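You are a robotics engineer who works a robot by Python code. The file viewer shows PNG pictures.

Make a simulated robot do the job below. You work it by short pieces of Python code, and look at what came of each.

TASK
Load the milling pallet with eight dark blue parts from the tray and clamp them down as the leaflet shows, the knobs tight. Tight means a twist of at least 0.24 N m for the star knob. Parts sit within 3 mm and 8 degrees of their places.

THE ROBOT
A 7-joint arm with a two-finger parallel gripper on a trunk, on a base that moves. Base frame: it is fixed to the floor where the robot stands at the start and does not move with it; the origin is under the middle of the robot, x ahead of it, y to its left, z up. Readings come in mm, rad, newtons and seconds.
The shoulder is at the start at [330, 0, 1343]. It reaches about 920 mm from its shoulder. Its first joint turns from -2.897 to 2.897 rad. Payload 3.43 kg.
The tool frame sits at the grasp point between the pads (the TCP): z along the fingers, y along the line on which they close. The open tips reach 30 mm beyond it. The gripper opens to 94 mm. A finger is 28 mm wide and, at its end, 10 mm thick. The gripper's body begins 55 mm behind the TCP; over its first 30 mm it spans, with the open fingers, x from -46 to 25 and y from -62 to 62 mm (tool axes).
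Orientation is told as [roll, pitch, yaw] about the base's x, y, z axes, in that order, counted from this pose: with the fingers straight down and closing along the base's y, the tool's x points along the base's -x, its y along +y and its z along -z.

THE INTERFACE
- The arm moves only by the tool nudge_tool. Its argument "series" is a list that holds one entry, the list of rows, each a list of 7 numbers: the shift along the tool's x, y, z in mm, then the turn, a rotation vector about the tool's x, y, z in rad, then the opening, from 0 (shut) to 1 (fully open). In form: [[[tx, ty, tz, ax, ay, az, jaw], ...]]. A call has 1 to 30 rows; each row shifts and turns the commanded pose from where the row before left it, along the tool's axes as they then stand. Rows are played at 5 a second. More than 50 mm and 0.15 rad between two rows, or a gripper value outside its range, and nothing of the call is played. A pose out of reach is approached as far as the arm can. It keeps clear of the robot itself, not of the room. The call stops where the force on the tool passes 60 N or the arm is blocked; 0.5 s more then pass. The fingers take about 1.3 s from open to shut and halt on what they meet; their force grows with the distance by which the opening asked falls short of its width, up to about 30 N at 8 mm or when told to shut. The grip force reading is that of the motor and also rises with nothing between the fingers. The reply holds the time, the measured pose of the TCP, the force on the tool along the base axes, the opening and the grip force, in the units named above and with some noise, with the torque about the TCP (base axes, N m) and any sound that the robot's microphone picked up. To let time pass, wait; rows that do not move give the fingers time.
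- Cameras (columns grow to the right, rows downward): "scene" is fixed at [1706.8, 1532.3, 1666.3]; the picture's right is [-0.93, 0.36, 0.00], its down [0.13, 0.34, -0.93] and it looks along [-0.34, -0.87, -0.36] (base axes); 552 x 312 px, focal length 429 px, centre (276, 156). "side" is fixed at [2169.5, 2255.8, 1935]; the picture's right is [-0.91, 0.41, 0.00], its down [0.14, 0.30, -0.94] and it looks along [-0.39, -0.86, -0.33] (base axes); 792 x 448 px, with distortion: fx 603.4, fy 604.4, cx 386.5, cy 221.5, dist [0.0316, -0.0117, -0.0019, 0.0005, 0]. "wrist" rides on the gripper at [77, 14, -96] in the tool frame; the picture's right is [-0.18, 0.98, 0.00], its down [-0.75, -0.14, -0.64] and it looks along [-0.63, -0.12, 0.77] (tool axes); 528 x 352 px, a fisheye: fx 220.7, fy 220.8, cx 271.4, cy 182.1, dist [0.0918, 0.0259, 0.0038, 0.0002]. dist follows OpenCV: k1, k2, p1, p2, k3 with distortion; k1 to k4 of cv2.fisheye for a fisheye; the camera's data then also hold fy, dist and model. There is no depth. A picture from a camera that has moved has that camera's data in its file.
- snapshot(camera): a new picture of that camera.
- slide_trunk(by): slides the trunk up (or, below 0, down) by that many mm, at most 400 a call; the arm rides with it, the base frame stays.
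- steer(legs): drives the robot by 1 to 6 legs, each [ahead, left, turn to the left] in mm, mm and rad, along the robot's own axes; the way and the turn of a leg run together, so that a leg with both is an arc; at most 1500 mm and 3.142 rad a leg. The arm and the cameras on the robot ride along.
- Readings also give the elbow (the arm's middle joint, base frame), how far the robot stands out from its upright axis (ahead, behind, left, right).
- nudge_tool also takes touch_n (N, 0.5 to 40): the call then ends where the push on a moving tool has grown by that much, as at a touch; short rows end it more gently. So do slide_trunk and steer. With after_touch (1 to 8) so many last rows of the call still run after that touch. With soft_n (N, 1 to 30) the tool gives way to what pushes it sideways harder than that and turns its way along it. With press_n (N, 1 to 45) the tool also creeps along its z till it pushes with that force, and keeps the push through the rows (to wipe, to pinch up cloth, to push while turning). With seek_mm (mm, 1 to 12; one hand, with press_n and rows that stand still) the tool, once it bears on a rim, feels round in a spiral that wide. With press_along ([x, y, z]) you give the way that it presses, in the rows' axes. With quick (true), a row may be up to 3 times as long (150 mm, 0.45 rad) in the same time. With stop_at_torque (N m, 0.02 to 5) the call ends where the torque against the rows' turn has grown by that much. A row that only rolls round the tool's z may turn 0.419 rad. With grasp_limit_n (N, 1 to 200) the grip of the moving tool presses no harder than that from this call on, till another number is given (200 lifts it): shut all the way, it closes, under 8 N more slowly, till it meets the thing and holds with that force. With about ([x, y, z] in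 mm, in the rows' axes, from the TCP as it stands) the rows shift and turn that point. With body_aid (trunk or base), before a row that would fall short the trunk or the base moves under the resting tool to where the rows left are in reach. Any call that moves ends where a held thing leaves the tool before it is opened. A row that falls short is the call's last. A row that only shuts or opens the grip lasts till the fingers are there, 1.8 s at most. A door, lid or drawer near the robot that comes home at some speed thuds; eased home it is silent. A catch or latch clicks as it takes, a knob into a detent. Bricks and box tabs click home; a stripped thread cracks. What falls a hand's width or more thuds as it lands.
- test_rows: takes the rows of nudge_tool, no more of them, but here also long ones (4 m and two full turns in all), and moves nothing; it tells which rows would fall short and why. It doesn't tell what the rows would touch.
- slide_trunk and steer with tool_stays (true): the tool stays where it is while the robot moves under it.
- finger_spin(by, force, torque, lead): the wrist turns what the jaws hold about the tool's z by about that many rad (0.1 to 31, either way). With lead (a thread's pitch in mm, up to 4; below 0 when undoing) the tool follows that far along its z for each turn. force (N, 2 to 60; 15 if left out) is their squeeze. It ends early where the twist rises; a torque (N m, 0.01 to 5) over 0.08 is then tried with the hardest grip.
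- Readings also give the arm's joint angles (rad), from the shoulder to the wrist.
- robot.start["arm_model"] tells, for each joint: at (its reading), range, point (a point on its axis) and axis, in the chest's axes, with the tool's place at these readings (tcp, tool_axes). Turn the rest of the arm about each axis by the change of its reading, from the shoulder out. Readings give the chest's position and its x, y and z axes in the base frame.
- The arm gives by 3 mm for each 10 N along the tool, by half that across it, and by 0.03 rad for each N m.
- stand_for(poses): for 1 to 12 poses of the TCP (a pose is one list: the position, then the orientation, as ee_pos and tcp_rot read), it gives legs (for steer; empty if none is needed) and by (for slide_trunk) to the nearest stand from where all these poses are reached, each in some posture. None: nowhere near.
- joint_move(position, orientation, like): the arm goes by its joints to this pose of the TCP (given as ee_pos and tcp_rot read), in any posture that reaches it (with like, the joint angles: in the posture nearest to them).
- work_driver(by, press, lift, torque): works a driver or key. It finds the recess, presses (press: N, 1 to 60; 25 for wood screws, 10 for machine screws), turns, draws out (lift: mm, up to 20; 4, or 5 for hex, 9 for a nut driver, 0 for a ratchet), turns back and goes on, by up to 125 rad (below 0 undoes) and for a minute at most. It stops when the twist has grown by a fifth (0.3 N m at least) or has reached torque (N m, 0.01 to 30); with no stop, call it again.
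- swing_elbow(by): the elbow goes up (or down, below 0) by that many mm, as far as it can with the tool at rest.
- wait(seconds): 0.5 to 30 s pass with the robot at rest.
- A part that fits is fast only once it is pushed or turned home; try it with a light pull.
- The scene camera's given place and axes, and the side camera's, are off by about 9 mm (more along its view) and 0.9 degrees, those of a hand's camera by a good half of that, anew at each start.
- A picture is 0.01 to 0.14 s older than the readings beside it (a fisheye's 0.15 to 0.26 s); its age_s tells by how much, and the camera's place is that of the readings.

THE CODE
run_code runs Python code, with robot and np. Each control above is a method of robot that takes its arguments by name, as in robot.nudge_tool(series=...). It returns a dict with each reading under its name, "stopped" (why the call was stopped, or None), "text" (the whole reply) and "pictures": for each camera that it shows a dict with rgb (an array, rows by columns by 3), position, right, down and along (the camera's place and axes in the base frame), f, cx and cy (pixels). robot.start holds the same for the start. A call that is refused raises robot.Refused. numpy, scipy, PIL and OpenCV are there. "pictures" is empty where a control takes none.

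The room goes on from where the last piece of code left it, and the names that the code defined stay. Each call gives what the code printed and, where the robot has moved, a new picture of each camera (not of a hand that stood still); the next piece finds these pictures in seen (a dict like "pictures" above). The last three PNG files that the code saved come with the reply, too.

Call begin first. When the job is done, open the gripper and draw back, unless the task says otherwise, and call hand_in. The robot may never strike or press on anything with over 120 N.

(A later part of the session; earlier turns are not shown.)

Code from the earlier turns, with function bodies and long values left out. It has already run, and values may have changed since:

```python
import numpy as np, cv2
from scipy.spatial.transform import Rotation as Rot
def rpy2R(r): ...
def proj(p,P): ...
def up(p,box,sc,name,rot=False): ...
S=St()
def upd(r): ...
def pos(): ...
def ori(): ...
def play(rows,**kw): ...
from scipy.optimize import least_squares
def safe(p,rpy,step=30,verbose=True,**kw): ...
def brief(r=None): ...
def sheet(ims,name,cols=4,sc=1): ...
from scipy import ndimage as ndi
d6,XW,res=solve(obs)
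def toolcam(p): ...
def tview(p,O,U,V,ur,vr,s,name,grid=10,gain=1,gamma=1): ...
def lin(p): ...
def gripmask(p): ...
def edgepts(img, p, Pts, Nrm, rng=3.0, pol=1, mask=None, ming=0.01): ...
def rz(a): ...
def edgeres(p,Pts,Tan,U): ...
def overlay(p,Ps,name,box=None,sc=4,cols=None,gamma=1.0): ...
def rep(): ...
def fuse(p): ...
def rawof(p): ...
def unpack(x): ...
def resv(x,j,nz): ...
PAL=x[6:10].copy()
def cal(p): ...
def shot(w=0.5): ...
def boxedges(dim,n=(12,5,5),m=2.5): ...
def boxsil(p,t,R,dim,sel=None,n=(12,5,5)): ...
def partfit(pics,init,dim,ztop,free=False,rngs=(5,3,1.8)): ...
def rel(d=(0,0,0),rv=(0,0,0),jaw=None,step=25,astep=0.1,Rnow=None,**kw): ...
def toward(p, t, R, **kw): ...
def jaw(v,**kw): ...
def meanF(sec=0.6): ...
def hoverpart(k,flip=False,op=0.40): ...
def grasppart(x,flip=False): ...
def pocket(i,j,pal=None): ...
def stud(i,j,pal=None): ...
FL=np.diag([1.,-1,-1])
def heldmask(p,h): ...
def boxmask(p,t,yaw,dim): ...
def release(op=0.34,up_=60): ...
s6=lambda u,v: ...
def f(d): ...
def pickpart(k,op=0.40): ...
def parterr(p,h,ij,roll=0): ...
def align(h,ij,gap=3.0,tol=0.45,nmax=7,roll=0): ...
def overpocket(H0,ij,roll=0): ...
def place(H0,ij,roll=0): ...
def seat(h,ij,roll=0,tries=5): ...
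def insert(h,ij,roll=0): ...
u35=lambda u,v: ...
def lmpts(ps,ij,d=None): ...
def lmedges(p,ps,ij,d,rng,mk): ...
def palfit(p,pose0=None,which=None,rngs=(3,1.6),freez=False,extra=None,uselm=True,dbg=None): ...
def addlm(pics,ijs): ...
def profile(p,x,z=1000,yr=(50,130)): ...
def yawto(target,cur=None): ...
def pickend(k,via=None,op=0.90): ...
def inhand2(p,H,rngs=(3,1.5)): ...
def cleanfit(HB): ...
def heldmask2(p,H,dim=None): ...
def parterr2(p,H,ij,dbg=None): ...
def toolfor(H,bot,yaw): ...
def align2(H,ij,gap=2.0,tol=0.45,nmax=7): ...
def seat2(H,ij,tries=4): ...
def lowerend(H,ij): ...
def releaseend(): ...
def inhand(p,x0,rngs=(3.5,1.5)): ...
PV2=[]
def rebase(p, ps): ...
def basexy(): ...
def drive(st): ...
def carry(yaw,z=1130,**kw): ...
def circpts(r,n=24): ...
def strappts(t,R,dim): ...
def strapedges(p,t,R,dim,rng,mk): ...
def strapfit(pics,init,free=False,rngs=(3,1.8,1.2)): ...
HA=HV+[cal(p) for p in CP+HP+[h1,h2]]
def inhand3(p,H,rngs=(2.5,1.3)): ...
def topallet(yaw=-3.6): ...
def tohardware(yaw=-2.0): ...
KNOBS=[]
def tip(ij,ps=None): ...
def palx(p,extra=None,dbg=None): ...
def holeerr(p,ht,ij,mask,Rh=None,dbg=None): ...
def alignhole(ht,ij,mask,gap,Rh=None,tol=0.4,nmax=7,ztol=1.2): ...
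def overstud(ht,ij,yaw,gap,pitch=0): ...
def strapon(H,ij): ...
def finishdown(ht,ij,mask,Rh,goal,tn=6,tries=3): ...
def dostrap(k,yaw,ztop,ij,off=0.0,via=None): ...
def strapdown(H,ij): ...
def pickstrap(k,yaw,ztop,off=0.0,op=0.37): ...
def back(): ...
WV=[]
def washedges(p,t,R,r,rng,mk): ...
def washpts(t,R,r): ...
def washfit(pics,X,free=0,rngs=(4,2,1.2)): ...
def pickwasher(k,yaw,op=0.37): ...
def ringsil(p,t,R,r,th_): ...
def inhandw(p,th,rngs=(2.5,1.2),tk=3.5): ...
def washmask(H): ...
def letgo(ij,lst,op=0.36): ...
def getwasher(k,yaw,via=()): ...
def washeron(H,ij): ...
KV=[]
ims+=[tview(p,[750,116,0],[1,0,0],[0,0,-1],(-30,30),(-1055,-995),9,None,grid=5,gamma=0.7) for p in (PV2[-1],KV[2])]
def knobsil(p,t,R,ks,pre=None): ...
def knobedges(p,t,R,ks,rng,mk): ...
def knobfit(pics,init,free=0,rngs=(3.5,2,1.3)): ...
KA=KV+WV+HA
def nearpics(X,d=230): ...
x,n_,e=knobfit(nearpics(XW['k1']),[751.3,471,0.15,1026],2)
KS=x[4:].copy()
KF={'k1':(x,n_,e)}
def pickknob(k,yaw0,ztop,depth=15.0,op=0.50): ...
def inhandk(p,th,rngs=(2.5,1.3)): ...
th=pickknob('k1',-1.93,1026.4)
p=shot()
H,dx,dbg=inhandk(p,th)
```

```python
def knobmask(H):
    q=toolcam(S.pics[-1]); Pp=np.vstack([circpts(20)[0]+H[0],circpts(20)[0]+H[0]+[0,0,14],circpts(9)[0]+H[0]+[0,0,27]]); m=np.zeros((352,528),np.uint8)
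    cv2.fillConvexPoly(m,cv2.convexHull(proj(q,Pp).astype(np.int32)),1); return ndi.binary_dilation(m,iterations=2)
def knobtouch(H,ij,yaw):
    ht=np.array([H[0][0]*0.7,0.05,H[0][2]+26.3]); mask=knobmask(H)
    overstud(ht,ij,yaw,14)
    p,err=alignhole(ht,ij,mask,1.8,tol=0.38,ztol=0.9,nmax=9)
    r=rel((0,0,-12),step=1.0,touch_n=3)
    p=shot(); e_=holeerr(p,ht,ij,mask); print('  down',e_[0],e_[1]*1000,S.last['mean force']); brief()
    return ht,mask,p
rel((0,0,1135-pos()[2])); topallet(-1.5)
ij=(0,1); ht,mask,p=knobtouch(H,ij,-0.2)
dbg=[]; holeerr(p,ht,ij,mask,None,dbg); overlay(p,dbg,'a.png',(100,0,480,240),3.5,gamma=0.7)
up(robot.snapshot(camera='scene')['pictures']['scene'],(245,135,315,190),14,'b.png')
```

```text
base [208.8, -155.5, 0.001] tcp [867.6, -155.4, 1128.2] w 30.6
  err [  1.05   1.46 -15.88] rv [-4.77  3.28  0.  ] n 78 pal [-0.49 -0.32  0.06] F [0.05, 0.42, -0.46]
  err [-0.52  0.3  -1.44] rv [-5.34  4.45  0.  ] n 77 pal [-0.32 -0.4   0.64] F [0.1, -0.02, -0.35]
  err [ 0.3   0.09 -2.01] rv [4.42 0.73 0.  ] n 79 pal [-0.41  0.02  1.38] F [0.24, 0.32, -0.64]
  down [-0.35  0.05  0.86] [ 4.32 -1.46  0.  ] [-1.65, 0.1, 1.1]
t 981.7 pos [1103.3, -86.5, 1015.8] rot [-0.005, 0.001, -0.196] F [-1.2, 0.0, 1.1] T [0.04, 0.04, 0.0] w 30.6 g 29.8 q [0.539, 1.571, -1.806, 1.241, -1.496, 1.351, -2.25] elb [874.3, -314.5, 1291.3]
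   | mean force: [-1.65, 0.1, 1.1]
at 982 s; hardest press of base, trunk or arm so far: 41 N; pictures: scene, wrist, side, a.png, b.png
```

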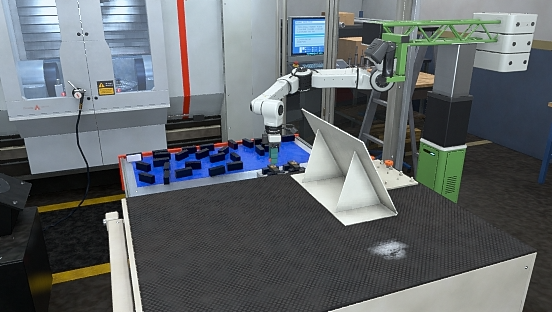

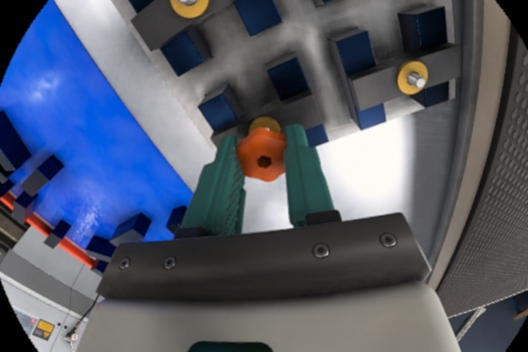

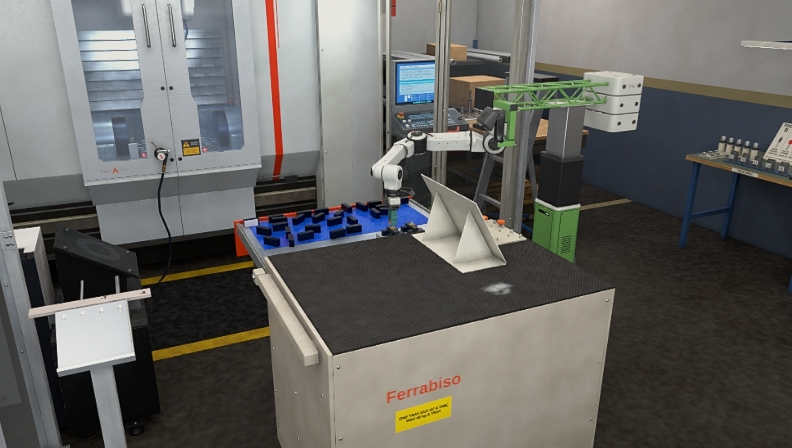

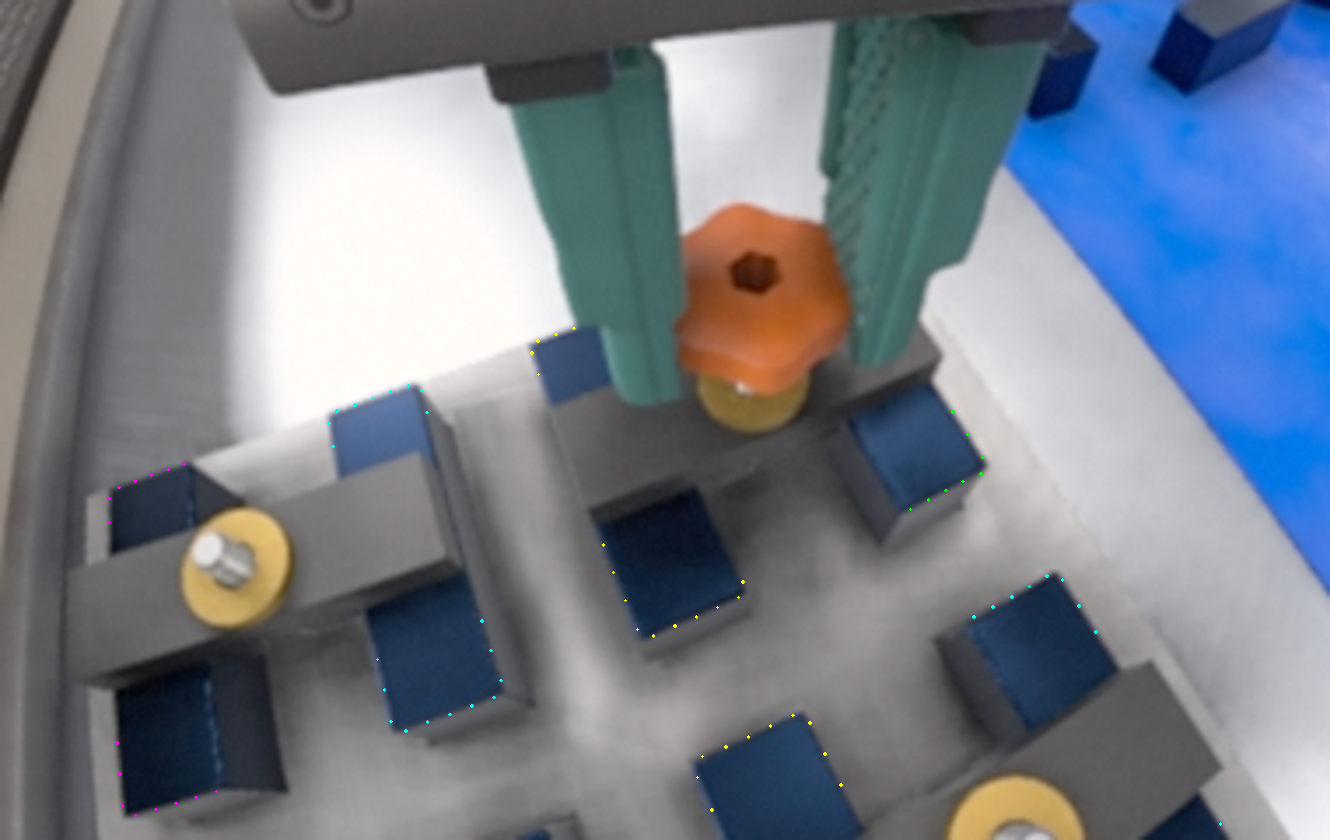

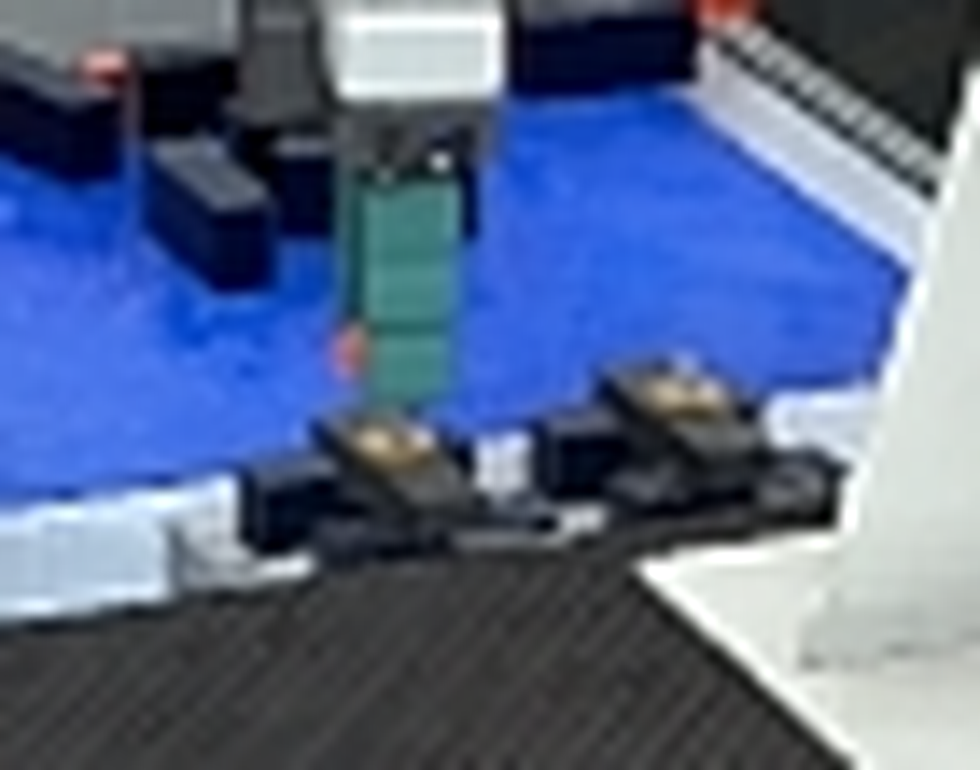

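```python
import inspect
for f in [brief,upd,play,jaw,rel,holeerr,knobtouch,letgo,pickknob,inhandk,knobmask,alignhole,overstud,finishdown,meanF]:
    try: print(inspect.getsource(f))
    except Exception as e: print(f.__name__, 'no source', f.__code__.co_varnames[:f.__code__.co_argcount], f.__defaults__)
p=shot()
from PIL import Image
Image.fromarray(p['rgb']).resize((1056,704),Image.LANCZOS).save('w.png')
print(pos(),ori())
print(H,ht)
```

```text
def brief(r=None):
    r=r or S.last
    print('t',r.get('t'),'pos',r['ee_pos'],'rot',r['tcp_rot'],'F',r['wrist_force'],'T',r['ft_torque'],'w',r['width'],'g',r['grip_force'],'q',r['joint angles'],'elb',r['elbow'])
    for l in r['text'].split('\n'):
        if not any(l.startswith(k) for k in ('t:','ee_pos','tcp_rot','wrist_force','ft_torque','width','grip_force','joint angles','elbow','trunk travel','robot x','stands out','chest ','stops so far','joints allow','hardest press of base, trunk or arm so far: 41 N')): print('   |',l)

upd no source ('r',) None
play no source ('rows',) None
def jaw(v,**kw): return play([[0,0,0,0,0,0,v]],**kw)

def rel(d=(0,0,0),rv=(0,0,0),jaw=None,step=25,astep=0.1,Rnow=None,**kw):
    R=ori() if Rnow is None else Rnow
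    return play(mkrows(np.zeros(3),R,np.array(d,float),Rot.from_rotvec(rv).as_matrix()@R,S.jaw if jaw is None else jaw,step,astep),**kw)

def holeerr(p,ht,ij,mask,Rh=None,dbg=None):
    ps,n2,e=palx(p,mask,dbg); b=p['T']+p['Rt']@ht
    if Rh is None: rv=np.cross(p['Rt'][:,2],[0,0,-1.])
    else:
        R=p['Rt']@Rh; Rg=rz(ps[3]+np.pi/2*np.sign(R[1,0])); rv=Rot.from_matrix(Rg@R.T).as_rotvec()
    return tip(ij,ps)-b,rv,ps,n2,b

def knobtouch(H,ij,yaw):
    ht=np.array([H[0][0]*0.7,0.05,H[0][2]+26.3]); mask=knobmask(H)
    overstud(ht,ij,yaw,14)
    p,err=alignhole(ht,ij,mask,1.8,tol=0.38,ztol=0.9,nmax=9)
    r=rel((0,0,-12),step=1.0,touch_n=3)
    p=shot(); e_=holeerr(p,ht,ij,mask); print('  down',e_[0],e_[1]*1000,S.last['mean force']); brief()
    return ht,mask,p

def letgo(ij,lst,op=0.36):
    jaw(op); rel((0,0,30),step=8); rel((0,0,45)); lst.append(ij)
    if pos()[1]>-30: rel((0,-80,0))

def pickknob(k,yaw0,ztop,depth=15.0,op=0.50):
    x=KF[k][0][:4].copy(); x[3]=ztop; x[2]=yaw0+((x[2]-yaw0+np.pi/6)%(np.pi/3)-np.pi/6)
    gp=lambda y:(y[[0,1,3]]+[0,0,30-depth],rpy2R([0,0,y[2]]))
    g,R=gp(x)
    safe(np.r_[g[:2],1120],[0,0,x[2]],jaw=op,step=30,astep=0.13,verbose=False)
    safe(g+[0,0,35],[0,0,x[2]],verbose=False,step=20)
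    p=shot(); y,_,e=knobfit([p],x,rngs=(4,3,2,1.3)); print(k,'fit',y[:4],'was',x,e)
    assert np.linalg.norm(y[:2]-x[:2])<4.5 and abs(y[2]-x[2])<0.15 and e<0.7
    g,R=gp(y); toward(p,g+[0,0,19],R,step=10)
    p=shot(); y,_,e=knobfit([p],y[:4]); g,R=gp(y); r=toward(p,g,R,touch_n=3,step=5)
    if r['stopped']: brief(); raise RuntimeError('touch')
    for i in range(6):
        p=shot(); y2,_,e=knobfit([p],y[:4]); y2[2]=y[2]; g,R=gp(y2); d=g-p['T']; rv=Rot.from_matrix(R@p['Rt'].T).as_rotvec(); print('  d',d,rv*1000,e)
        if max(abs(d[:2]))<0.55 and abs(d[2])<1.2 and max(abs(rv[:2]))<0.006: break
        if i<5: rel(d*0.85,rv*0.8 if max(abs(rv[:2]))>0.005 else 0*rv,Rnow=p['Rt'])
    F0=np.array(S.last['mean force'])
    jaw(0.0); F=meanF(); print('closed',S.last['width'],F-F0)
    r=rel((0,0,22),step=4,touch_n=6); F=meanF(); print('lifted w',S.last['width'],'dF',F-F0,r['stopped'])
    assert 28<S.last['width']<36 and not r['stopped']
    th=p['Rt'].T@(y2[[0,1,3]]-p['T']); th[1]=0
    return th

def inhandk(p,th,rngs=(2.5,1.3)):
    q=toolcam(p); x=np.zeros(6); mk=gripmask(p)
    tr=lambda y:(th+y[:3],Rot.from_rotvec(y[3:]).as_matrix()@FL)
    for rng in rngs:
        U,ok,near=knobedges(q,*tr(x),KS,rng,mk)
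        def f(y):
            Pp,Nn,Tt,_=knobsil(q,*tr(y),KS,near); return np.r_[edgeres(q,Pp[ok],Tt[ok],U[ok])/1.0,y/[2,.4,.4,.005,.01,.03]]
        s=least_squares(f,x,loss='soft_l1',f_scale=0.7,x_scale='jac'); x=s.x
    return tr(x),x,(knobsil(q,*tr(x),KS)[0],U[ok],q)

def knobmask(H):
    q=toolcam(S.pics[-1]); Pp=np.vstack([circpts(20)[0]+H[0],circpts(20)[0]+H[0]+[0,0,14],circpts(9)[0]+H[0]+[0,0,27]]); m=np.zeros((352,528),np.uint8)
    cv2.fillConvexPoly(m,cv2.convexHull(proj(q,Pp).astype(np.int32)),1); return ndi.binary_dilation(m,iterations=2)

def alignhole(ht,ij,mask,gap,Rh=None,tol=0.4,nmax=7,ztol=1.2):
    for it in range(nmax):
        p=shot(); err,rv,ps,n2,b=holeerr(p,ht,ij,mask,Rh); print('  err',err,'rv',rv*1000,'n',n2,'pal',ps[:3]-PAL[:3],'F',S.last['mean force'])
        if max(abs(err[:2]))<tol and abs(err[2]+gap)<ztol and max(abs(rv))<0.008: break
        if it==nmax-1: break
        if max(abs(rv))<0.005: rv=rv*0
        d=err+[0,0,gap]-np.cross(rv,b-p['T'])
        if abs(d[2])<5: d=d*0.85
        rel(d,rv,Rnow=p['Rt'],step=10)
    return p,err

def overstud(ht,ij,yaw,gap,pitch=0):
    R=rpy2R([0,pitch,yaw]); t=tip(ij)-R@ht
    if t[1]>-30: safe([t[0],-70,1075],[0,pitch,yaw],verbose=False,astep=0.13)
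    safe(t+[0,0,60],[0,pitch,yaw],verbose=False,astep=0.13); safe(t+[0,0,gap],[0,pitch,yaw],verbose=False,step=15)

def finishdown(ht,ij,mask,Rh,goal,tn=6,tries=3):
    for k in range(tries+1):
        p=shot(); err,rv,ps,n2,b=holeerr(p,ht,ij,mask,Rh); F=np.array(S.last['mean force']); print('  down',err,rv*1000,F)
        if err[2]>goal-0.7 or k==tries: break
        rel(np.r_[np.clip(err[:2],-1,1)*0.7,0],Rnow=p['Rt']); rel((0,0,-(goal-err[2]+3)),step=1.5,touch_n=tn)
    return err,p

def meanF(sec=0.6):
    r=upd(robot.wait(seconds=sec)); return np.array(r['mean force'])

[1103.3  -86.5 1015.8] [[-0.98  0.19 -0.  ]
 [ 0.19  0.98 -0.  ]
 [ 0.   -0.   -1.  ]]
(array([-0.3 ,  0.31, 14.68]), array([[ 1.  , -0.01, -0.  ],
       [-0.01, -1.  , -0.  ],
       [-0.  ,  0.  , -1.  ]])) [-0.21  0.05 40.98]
at 982 s; hardest press of base, trunk or arm so far: 41 N; pictures: scene, wrist, side, w.png
```

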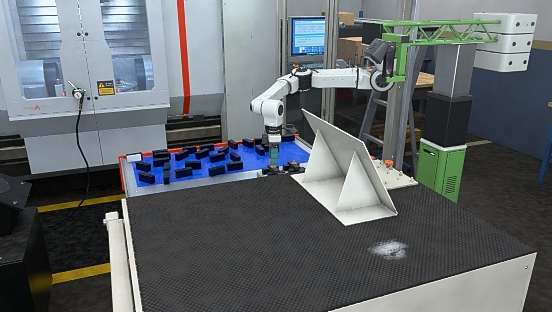

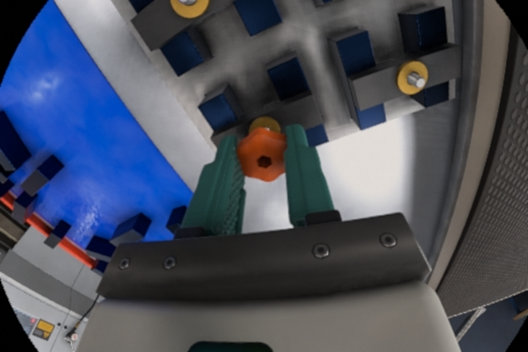

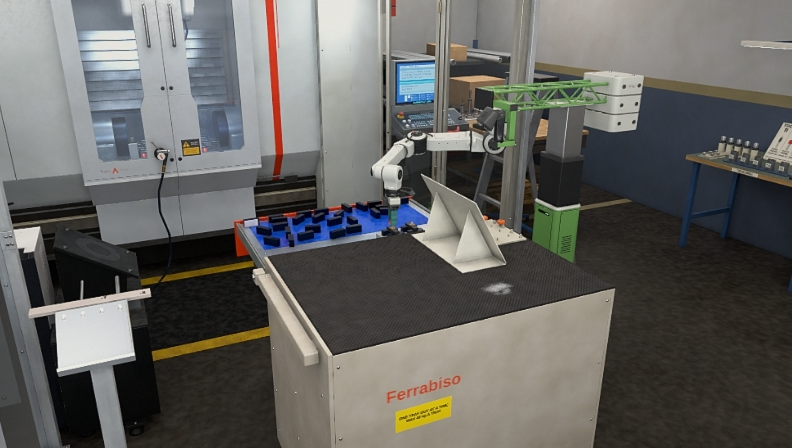

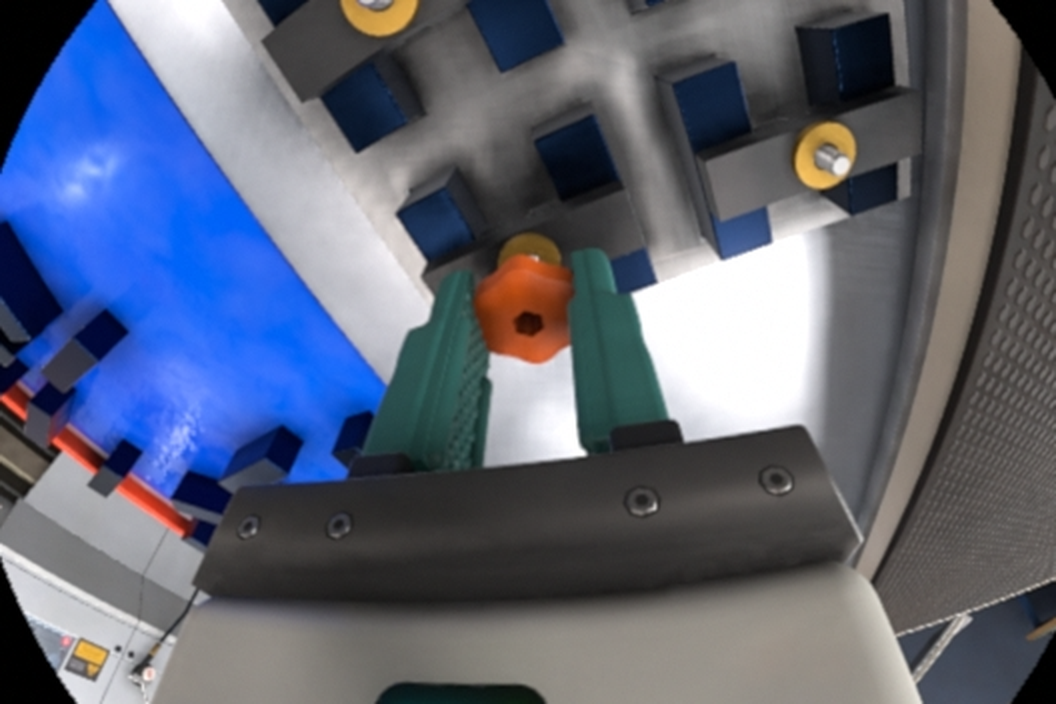

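```python
def kstat(tag=''):
    p=shot(); e=holeerr(p,ht,ij,mask); r=S.last
    print(tag,'err',e[0],'rv',e[1]*1000,'n',e[3],'pal',e[2][:3]-PAL[:3],'z',p['T'][2],'q7',r['joint angles'][6],'F',r.get('mean force'),'T',r['ft_torque'],'w',r['width'])
    return p,e
r=play([[0,0,0,0,0,0,0]]*4,press_n=4); brief(); kstat('pressed')
r=play([[0,0,0.04,0,0,0.2,0]]*12,press_n=4,stop_at_torque=0.2); brief(); p,e=kstat('turned')
```

```text
t 983.2 pos [1102.7, -87.6, 1012.6] rot [-0.005, 0.001, -0.196] F [-1.5, -0.1, 0.1] T [0.05, 0.04, 0.01] w 30.6 g 30.7 q [0.539, 1.567, -1.81, 1.243, -1.499, 1.346, -2.25] elb [876.1, -311.9, 1288.8]
   | mean force: [-1.37, 0.58, 0.85]
pressed err [0.26 0.39 3.94] rv [ 4.43 -1.14  0.  ] n 76 pal [-0.41 -0.2   0.55] z 1012.6070969352493 q7 -2.25 F [-1.3, 0.88, -0.16] T [0.03, 0.05, 0.01] w 30.6
t 986.5 pos [1105.5, -87.9, 1009.7] rot [-0.002, 0.0, -2.593] F [-0.3, 1.4, 3.9] T [0.19, -0.03, -0.03] w 30.6 g 30.0 q [0.529, 1.597, -1.866, 1.234, -1.443, 1.304, 0.138] elb [877.6, -308.1, 1298.8]
turned err [-0.43 -0.18  6.03] rv [ 0.37 -2.81  0.  ] n 61 pal [ 0.15 -1.36  0.28] z 1010.2418096106024 q7 0.14 F [-0.55, 1.59, 2.86] T [0.18, -0.05, 0.03] w 30.6
at 987 s; hardest press of base, trunk or arm so far: 41 N; pictures: scene, wrist, side
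```

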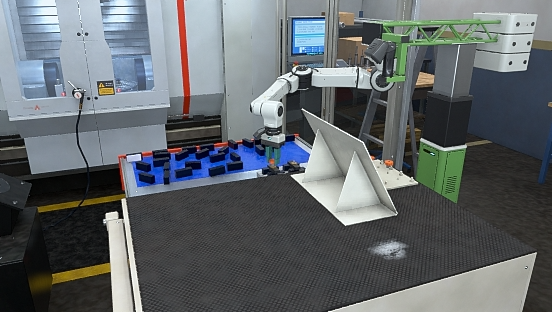

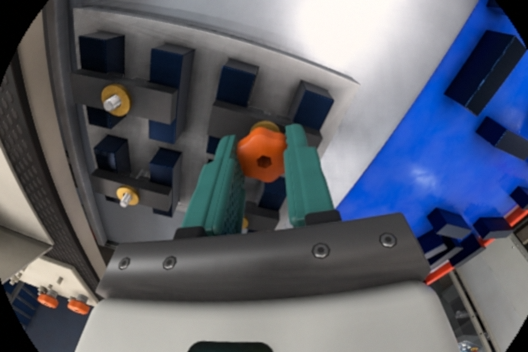

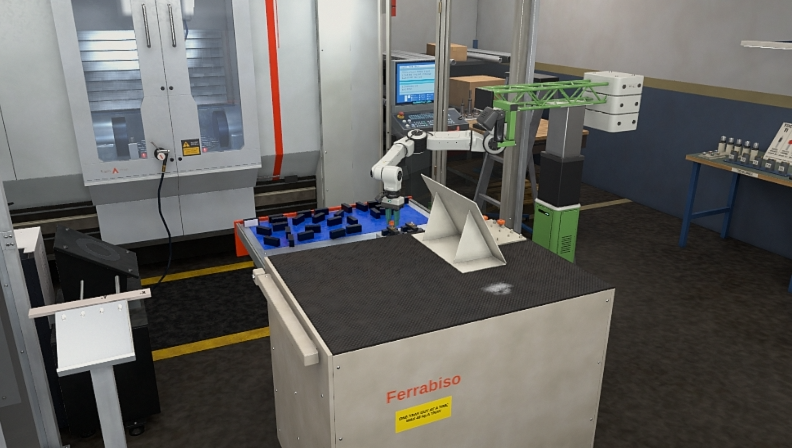

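```python
r=play([[0,0,0.04,0,0,0.2,0]]*12,press_n=4,stop_at_torque=0.2); brief(); p,e=kstat('turned')
F0=meanF(); print(F0)
r=rel((0,0,4),step=1.0,touch_n=6); brief(); p,e=kstat('pulled'); print(inhandk(p,H[0])[1])
```

```text
t 989.9 pos [1103.7, -87.9, 1009.7] rot [0.003, 0.001, 1.289] F [-2.9, -0.8, 4.2] T [0.29, -0.2, 0.04] w 30.6 g 29.7 q [0.513, 1.658, -1.965, 1.241, -1.347, 1.23, 2.529] elb [878.4, -305.4, 1316.5]
turned err [0.1  0.37 6.71] rv [ 0.   -4.35  0.  ] n 87 pal [-0.31  0.15  0.37] z 1009.6579011254615 q7 2.529 F [-2.2, -0.28, 3.7] T [0.27, -0.18, 0.05] w 30.6
[-2.35 -0.08  3.68]
t 992.0 pos [1103.7, -87.9, 1009.7] rot [0.003, 0.002, 1.287] F [-0.3, 1.1, -3.5] T [0.06, -0.04, -0.04] w 30.6 g 30.5 q [0.511, 1.658, -1.967, 1.241, -1.346, 1.232, 2.531] elb [876.2, -307.0, 1319.5]
pulled err [0.16 0.42 6.68] rv [ 0.61 -5.02  0.  ] n 91 pal [-0.24  0.19  0.36] z 1009.6747261381396 q7 2.531 F [-0.46, 0.85, -4.09] T [0.03, -0.01, -0.01] w 30.6
[-0.17  0.07  0.24 -0.   -0.   -0.03]
at 993 s; hardest press of base, trunk or arm so far: 41 N; pictures: scene, wrist, side
```

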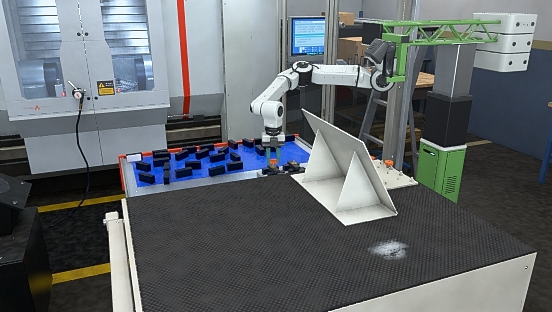

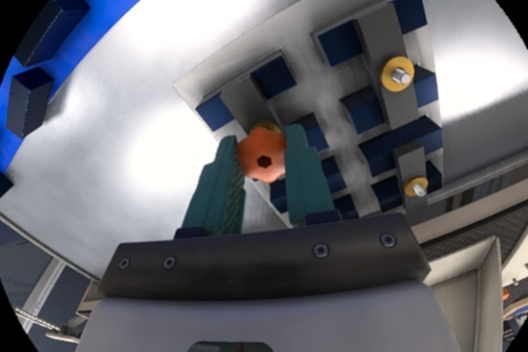

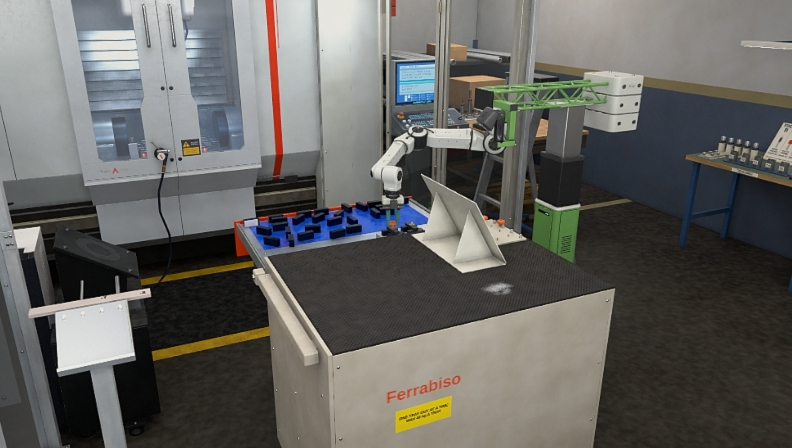

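```python
def centre(tol=0.6,n=3,zgoal=None):
    for it in range(n):
        p=shot(); err,rv,ps,n2,b=holeerr(p,ht,ij,mask)
        dz=0 if zgoal is None else err[2]-zgoal
        if max(abs(err[:2]))<tol and max(abs(rv))<0.008 and abs(dz)<1.0: break
        if it==n-1: break
        if max(abs(rv))<0.006: rv=rv*0
        assert max(abs(err[:2]))<3.5 and abs(dz)<5, err
        rel((np.r_[err[:2],dz]-np.cross(rv,b-p['T']))*0.85,rv,Rnow=p['Rt'],step=10)
    return err,rv
def regrip(a,zgoal=None):
    jaw(0.52)
    n=int(np.ceil(a/0.35)); r=play([[0,0,0,0,0,-a/n,0.52]]*n)
    assert not r['stopped'], r['text']
    err,rv=centre(zgoal=zgoal)
    jaw(0.0); F=meanF(0.5)
    print(' regrip err',err,'q7',S.last['joint angles'][6],'w',S.last['width'],'F',F,'T',S.last['ft_torque'])
    return err
def fwd(a,da=0.2,tq=0.18):
    n=int(np.ceil(a/da)); y0=S.last['joint angles'][6]
    r=play([[0,0,1.25*a/n/2/np.pi,0,0,a/n,0]]*n,stop_at_torque=tq,press_n=2.5)
    print(' fwd',round(r['joint angles'][6]-y0,2),'stopped',r['stopped'],'T',r['ft_torque'],'F',r['wrist_force'],'w',r['width'],'z',r['ee_pos'][2],'q',r['joint angles'])
    return r
rel((0,0,-1.3)); print(meanF())
regrip(4*np.pi/3,6.7); r=fwd(4*np.pi/3); p,e=kstat(); brief()
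```

```text
[-1.81 -0.11 -2.27]
 regrip err [0.21 0.18 6.65] q7 -1.646 w 30.3 F [-1.64 -0.71  1.36] T [0.01, 0.05, 0.03]
 fwd 4.17 stopped None T [-0.04, 0.0, 0.03] F [-2.0, 0.2, 3.0] w 30.3 z 1008.3 q [0.508, 1.665, -1.981, 1.241, -1.337, 1.22, 2.529]
 err [-0.1  -0.15  7.35] rv [ 0.86 -2.92  0.  ] n 93 pal [0.03 0.13 0.11] z 1008.7528964549482 q7 2.529 F [-1.1, -0.1, 2.95] T [-0.02, 0.03, 0.05] w 30.3
t 1006.0 pos [1104.7, -85.8, 1008.3] rot [0.002, 0.002, 1.288] F [-1.0, 0.0, 2.7] T [-0.02, 0.03, 0.05] w 30.3 g 29.9 q [0.506, 1.665, -1.981, 1.241, -1.335, 1.22, 2.529] elb [876.6, -305.9, 1320.6]
   | mean force: [-1.1, -0.1, 2.95]
at 1006 s; hardest press of base, trunk or arm so far: 41 N; pictures: scene, wrist, side
```

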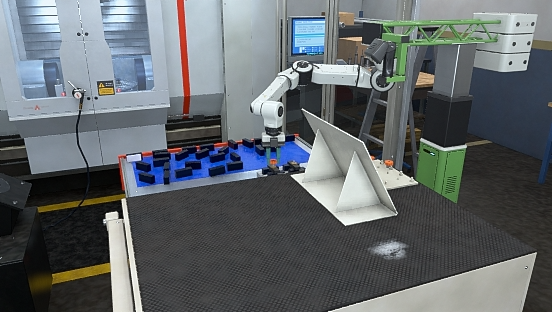

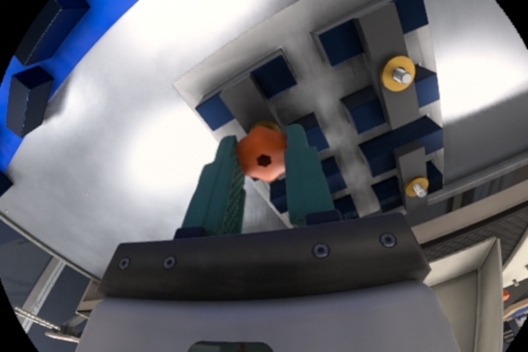

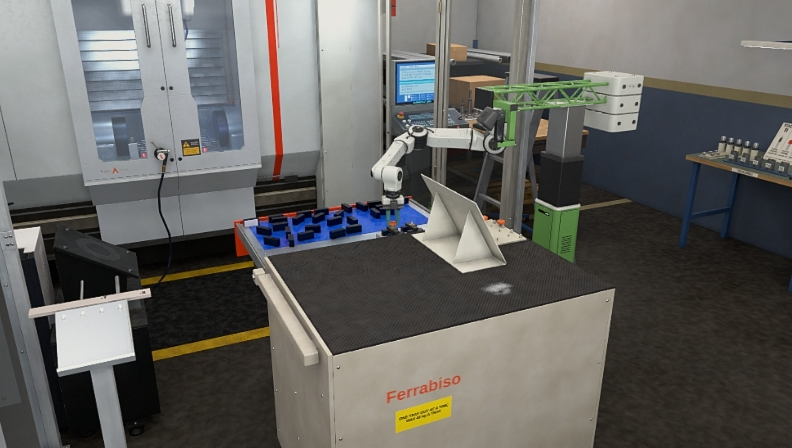

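```python
def spin(dep,a=4*np.pi/3,nmax=8):
    for k in range(nmax):
        regrip(a,dep)
        if dep<9.8: r=fwd(a)
        else:
            r=fwd(a/2,da=0.1)
            if not r['stopped']: r=fwd(a/2,da=0.1)
        p,e=kstat('   '); dx=inhandk(p,H[0])[1]; print('     inhand',dx)
        if r['stopped']: brief(); break
        dep+=1.25*a/2/np.pi
    return dep
dep=spin(7.5,nmax=4)
```

```text
regrip err [-0.03 -0.25  7.17] q7 -1.644 w 30.5 F [-1.28 -0.38  0.99] T [-0.03, 0.05, -0.01]
 fwd 4.17 stopped None T [-0.17, -0.29, -0.01] F [-3.9, 0.4, 1.2] w 30.5 z 1008.1 q [0.506, 1.67, -1.99, 1.244, -1.33, 1.211, 2.529]
    err [-0.13 -0.19  7.88] rv [0.28 0.72 0.  ] n 92 pal [-0.24 -0.45  0.32] z 1008.4368988582853 q7 2.531 F [-2.69, 0.37, 1.47] T [-0.14, -0.26, 0.01] w 30.5
     inhand [ 0.5   0.14  0.71 -0.   -0.   -0.01]
 regrip err [-0.01 -0.42  8.72] q7 -1.641 w 30.4 F [-2.91 -0.84  1.16] T [-0.06, 0.02, -0.02]
 fwd 4.17 stopped None T [0.01, -0.06, 0.0] F [-1.5, -3.8, 2.1] w 30.4 z 1008.4 q [0.504, 1.672, -1.997, 1.243, -1.326, 1.208, 2.531]
    err [-0.03  0.12  9.34] rv [ 1.79 -1.57  0.  ] n 96 pal [-0.52  0.24  1.5 ] z 1008.1440549344436 q7 2.531 F [-1.5, -2.28, 2.14] T [0.03, -0.11, 0.01] w 30.4
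     inhand [ 0.18  0.11  0.29 -0.   -0.   -0.02]
 regrip err [-0.08  0.68  9.71] q7 -1.648 w 30.4 F [-1.22 -0.85  0.  ] T [0.0, 0.0, 0.01]
 fwd 4.17 stopped None T [-0.01, -0.07, 0.04] F [-5.1, -1.1, 2.4] w 30.4 z 1004.3 q [0.501, 1.663, -1.995, 1.234, -1.326, 1.21, 2.524]
    err [-0.16 -0.8  11.6 ] rv [-0.86 -3.2  -0.  ] n 91 pal [ 0.14 -0.19  0.06] z 1004.4580508045334 q7 2.525 F [-4.6, -0.61, 2.27] T [-0.03, -0.04, 0.02] w 30.4
     inhand [ 0.45 -0.18 -0.23  0.   -0.01 -0.01]
 regrip err [-0.01  0.47  9.46] q7 -1.646 w 30.3 F [ 1.96 -1.5  -0.29] T [0.0, 0.01, 0.04]
 fwd 2.09 stopped None T [0.0, -0.02, 0.06] F [-1.9, -1.0, 2.7] w 30.3 z 1006.1 q [0.529, 1.611, -1.901, 1.244, -1.421, 1.269, 0.447]
 fwd 2.07 stopped None T [0.01, 0.0, 0.21] F [0.9, 2.5, 2.7] w 30.3 z 1007.1 q [0.501, 1.67, -2.002, 1.239, -1.321, 1.201, 2.517]
    err [-0.22 -0.69 10.97] rv [-0.62 -1.22 -0.  ] n 88 pal [-0.08  0.2   1.37] z 1006.384193097266 q7 2.522 F [0.51, 2.96, 3.73] T [-0.02, 0.03, 0.1] w 30.3
     inhand [ 0.83  0.05  0.16 -0.   -0.   -0.01]
at 1064 s; hardest press of base, trunk or arm so far: 41 N; pictures: scene, wrist, side
```

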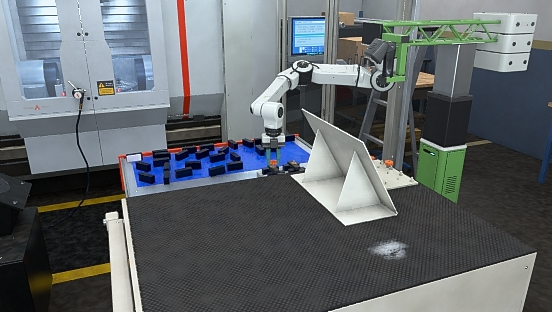

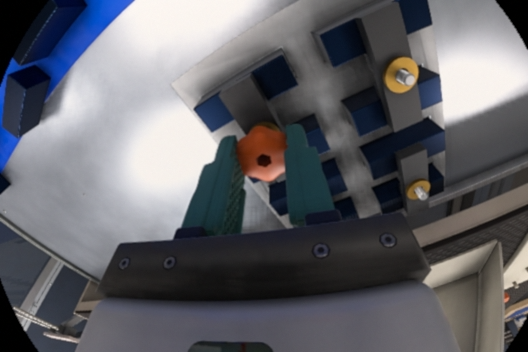

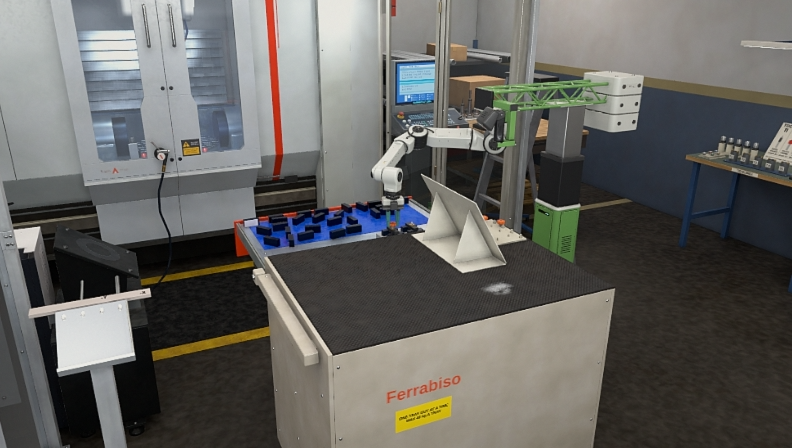

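```python
def meanT(n=5):
    Ts=[upd(robot.wait(seconds=0.5))['ft_torque'][2] for _ in range(n)]
    return float(np.mean(Ts))
regrip(np.pi,11.0)
T0=meanT(4); print('T0',T0)
for k in range(10):
    r=play([[0,0,0,0,0,0.03,0]]*4,stop_at_torque=0.3); T=meanT(2)
    print(k,r['stopped'],'q7',r['joint angles'][6],'T',r['ft_torque'],round(T,3),'F',S.last['mean force'],'w',r['width'], r.get('sound'))
    if T-T0>0.38 or r['stopped']: break
brief(r); p,e=kstat(); print(inhandk(p,H[0])[1])
```

```text
regrip err [ 0.62 -0.34  9.93] q7 -0.597 w 30.5 F [ 1.35 -0.07 -0.07] T [0.03, -0.08, 0.02]
T0 0.0
0 None q7 -0.489 T [-0.03, 0.03, 0.2] 0.085 F [4.31, 1.45, 0.53] w 30.5 None
1 None q7 -0.37 T [-0.05, 0.04, 0.26] 0.065 F [4.29, 1.41, 0.67] w 30.5 None
2 None q7 -0.248 T [-0.09, -0.18, 0.27] 0.085 F [4.92, -1.08, 0.98] w 30.5 None
3 None q7 -0.131 T [-0.09, -0.2, 0.29] 0.1 F [2.49, -1.32, 1.15] w 30.5 None
4 None q7 -0.012 T [-0.13, -0.23, 0.3] 0.125 F [5.11, -2.17, 2.97] w 30.5 None
5 None q7 0.11 T [-0.02, 0.03, 0.25] 0.15 F [3.11, -1.78, 3.79] w 30.5 None
6 None q7 0.225 T [-0.01, 0.01, 0.3] 0.145 F [6.92, -1.98, 1.24] w 30.5 None
7 None q7 0.346 T [-0.03, 0.02, 0.39] 0.15 F [6.88, -1.86, 1.97] w 30.5 None
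8 None q7 0.464 T [0.04, 0.03, 0.35] 0.135 F [5.23, -3.78, 2.39] w 30.5 None
9 None q7 0.588 T [0.04, 0.03, 0.37] 0.18 F [7.15, -1.63, 1.61] w 30.5 None
t 1099.6 pos [1103.3, -86.4, 1006.3] rot [0.001, 0.002, -3.04] F [6.8, -1.6, 1.3] T [0.04, 0.03, 0.37] w 30.5 g 30.7 q [0.522, 1.62, -1.911, 1.241, -1.412, 1.265, 0.588] elb [876.0, -305.1, 1304.6]
 err [-0.62 -0.18 10.56] rv [1.06 2.01 0.  ] n 32 pal [-1.57 -0.41  0.32] z 1005.7519671890991 q7 0.599 F [6.73, -1.48, 1.41] T [-0.03, 0.06, 0.12] w 30.5
[ 0.2   0.14  0.64 -0.    0.   -0.01]
at 1101 s; hardest press of base, trunk or arm so far: 41 N; pictures: scene, wrist, side
```

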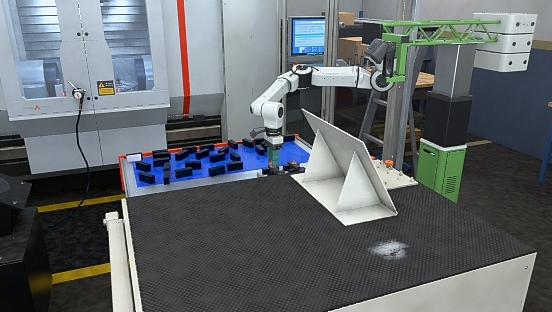

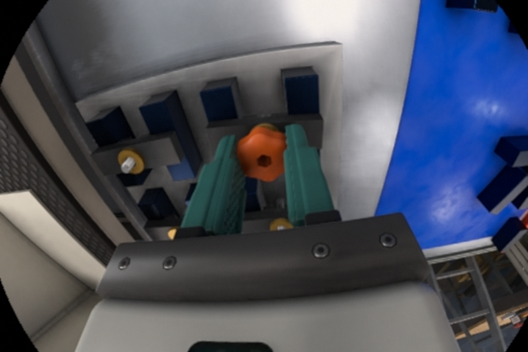

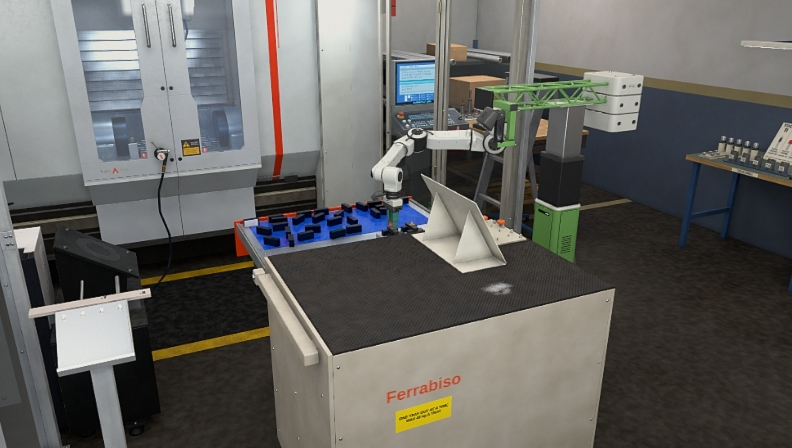

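```python
def ease():
    F=meanF(0.5)
    if np.linalg.norm(F[:2])>4: rel(np.r_[F[:2]*0.15*0.9,0])
ease()
for k in range(4):
    r=play([[0,0,0,0,0,0.03,0]]*4,stop_at_torque=0.55)
    print(k,r['stopped'],'q7',r['joint angles'][6],'T',r['ft_torque'],'F',r['wrist_force'],'w',r['width'])
    if r['ft_torque'][2]>0.45 or r['stopped']: break
brief(r); p,e=kstat(); print(inhandk(p,H[0])[1])
```

```text
0 None q7 0.698 T [0.01, -0.02, 0.5] F [0.5, 0.1, 1.3] w 30.5
t 1103.7 pos [1103.3, -86.4, 1006.3] rot [0.001, -0.001, 3.128] F [0.5, 0.1, 1.3] T [0.01, -0.02, 0.5] w 30.5 g 30.1 q [0.52, 1.621, -1.916, 1.237, -1.405, 1.264, 0.698] elb [880.1, -305.7, 1302.4]
 err [-0.27 -0.33 10.39] rv [2.3  0.72 0.  ] n 32 pal [-0.95 -0.01  0.74] z 1006.3382823189977 q7 0.707 F [-0.49, -0.04, 1.53] T [0.04, 0.0, 0.21] w 30.5
[ 0.23  0.1   0.57 -0.    0.   -0.01]
at 1104 s; hardest press of base, trunk or arm so far: 41 N; pictures: scene, wrist, side
```

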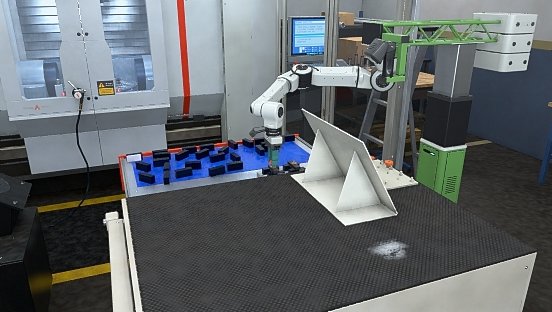

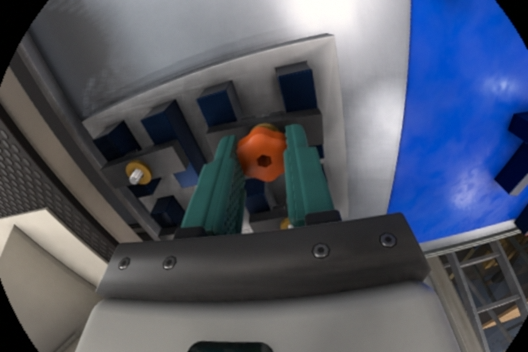

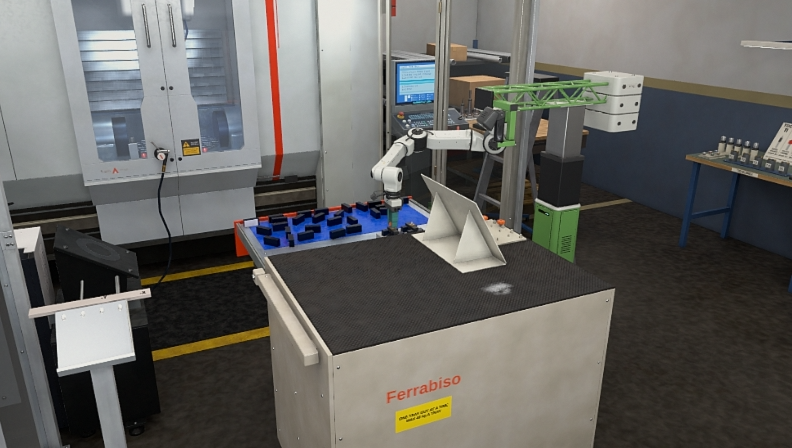

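```python
TQ={ij:0.5}
letgo(ij,KNOBS,op=0.55)
p=shot(); Image.fromarray(p['rgb']).resize((1056,704),Image.LANCZOS).save('w.png')
back(); brief(); print({k:KF[k][0] for k in KF})
```

```text
base [93.7, 345.8, 0.008] tcp [751.8, 345.3, 1135.6] w 51.7
t 1117.9 pos [751.8, 345.3, 1135.6] rot [0.006, -0.003, -2.002] F [-0.1, -0.5, 0.1] T [0.03, 0.02, 0.01] w 51.7 g 0.1 q [1.052, 1.815, -1.759, 2.201, -1.484, 1.281, -0.023] elb [638.0, 52.7, 1432.6]
{'k1': array([ 751.15,  471.05,    0.16, 1026.53,   17.07,    1.06,    2.12,   10.46,    4.83]), 'k2': array([ 710.31,  191.32,   -0.09, 1035.04,   17.07,    1.06,    2.12,   10.46,    4.83]), 'k3': array([ 750.71,  115.57,    0.52, 1034.35,   17.07,    1.06,    2.12,   10.46,    4.83]), 'k4': array([ 860.32,  318.92,    0.65, 1033.62,   17.07,    1.06,    2.12,   10.46,    4.83])}
at 1118 s; hardest press of base, trunk or arm so far: 41 N; pictures: scene, wrist, side, w.png
```

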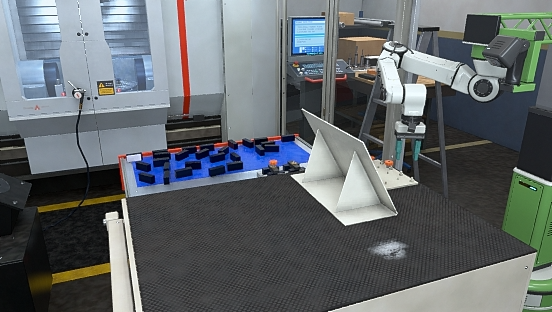

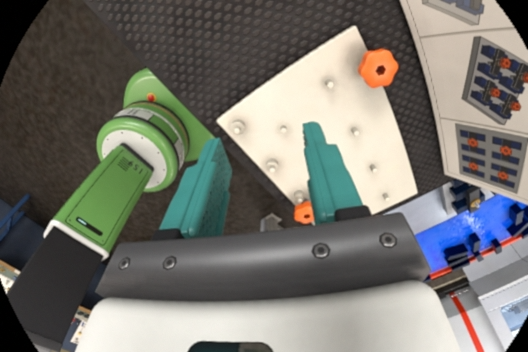

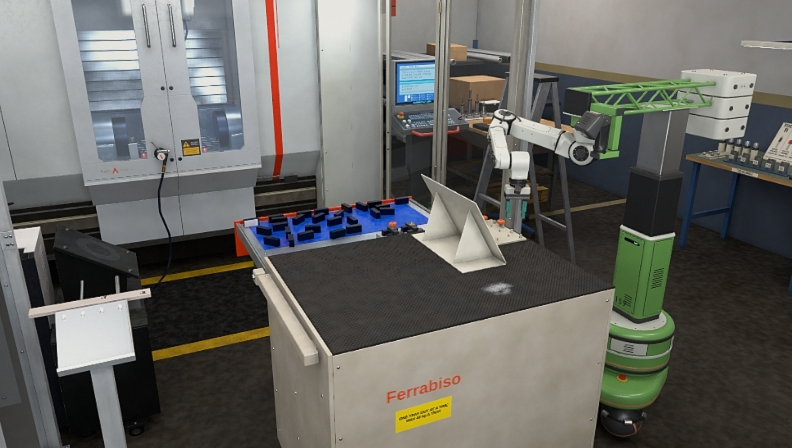

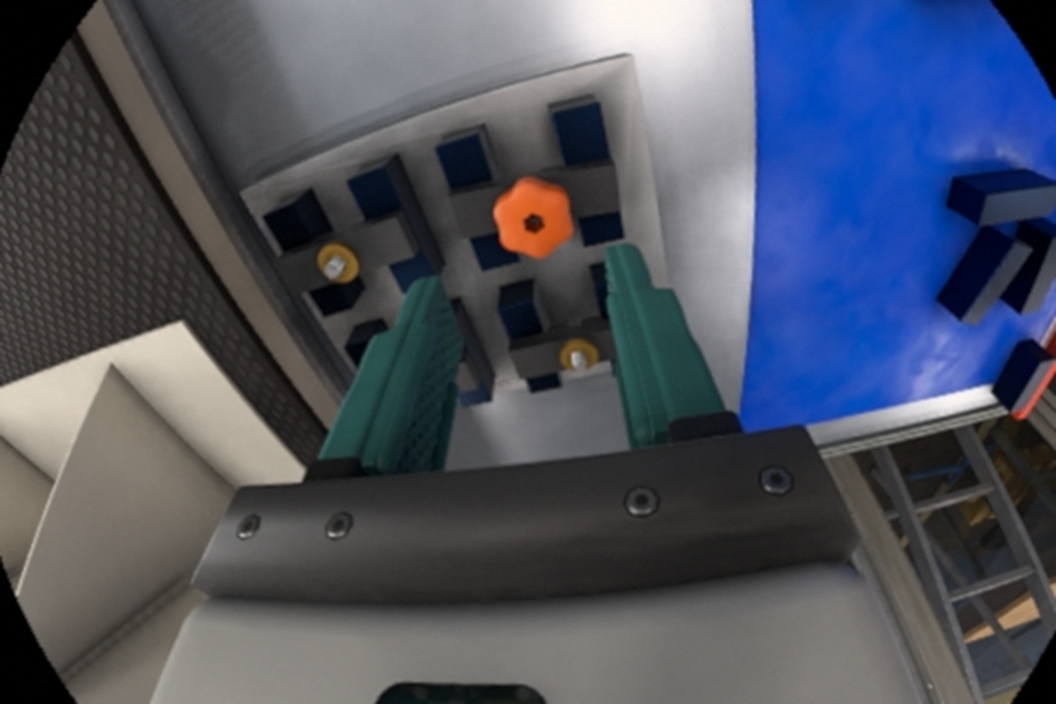

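```python
th=pickknob('k4',-1.45,1034.0,depth=14.5)
p=shot(); H,dx,dbg=inhandk(p,th); print(H[0],dx); brief()
Image.fromarray(p['rgb']).resize((1056,704),Image.LANCZOS).save('w.png')
```

```text
k4 fit [ 860.69  318.17   -1.38 1034.  ] was [ 860.32  318.92   -1.44 1034.  ] 0.25049285393436677
  d [ 0.32 -1.65  0.6 ] [-3.47  1.75 -5.15] 0.2703772964618391
  d [-0.44 -0.38 -0.17] [-4.31  2.89 -4.85] 0.2536789054713712
closed 30.3 [-0.02 -0.69  0.86]
lifted w 30.3 dF [-0.47  0.12 -0.37] None
[-0.47  0.32 16.15] [-0.12  0.32  0.49 -0.    0.01 -0.  ]
t 1129.7 pos [860.6, 318.1, 1071.7] rot [0.002, 0.005, -1.379] F [0.1, 0.4, -0.3] T [-0.01, 0.01, 0.01] w 30.3 g 29.7 q [0.955, 1.66, -1.857, 1.808, -1.548, 1.269, -0.922] elb [673.7, 64.3, 1372.9]
   | mean force: [-0.31, -0.06, -0.22]
at 1130 s; hardest press of base, trunk or arm so far: 41 N; pictures: scene, wrist, side, w.png
```

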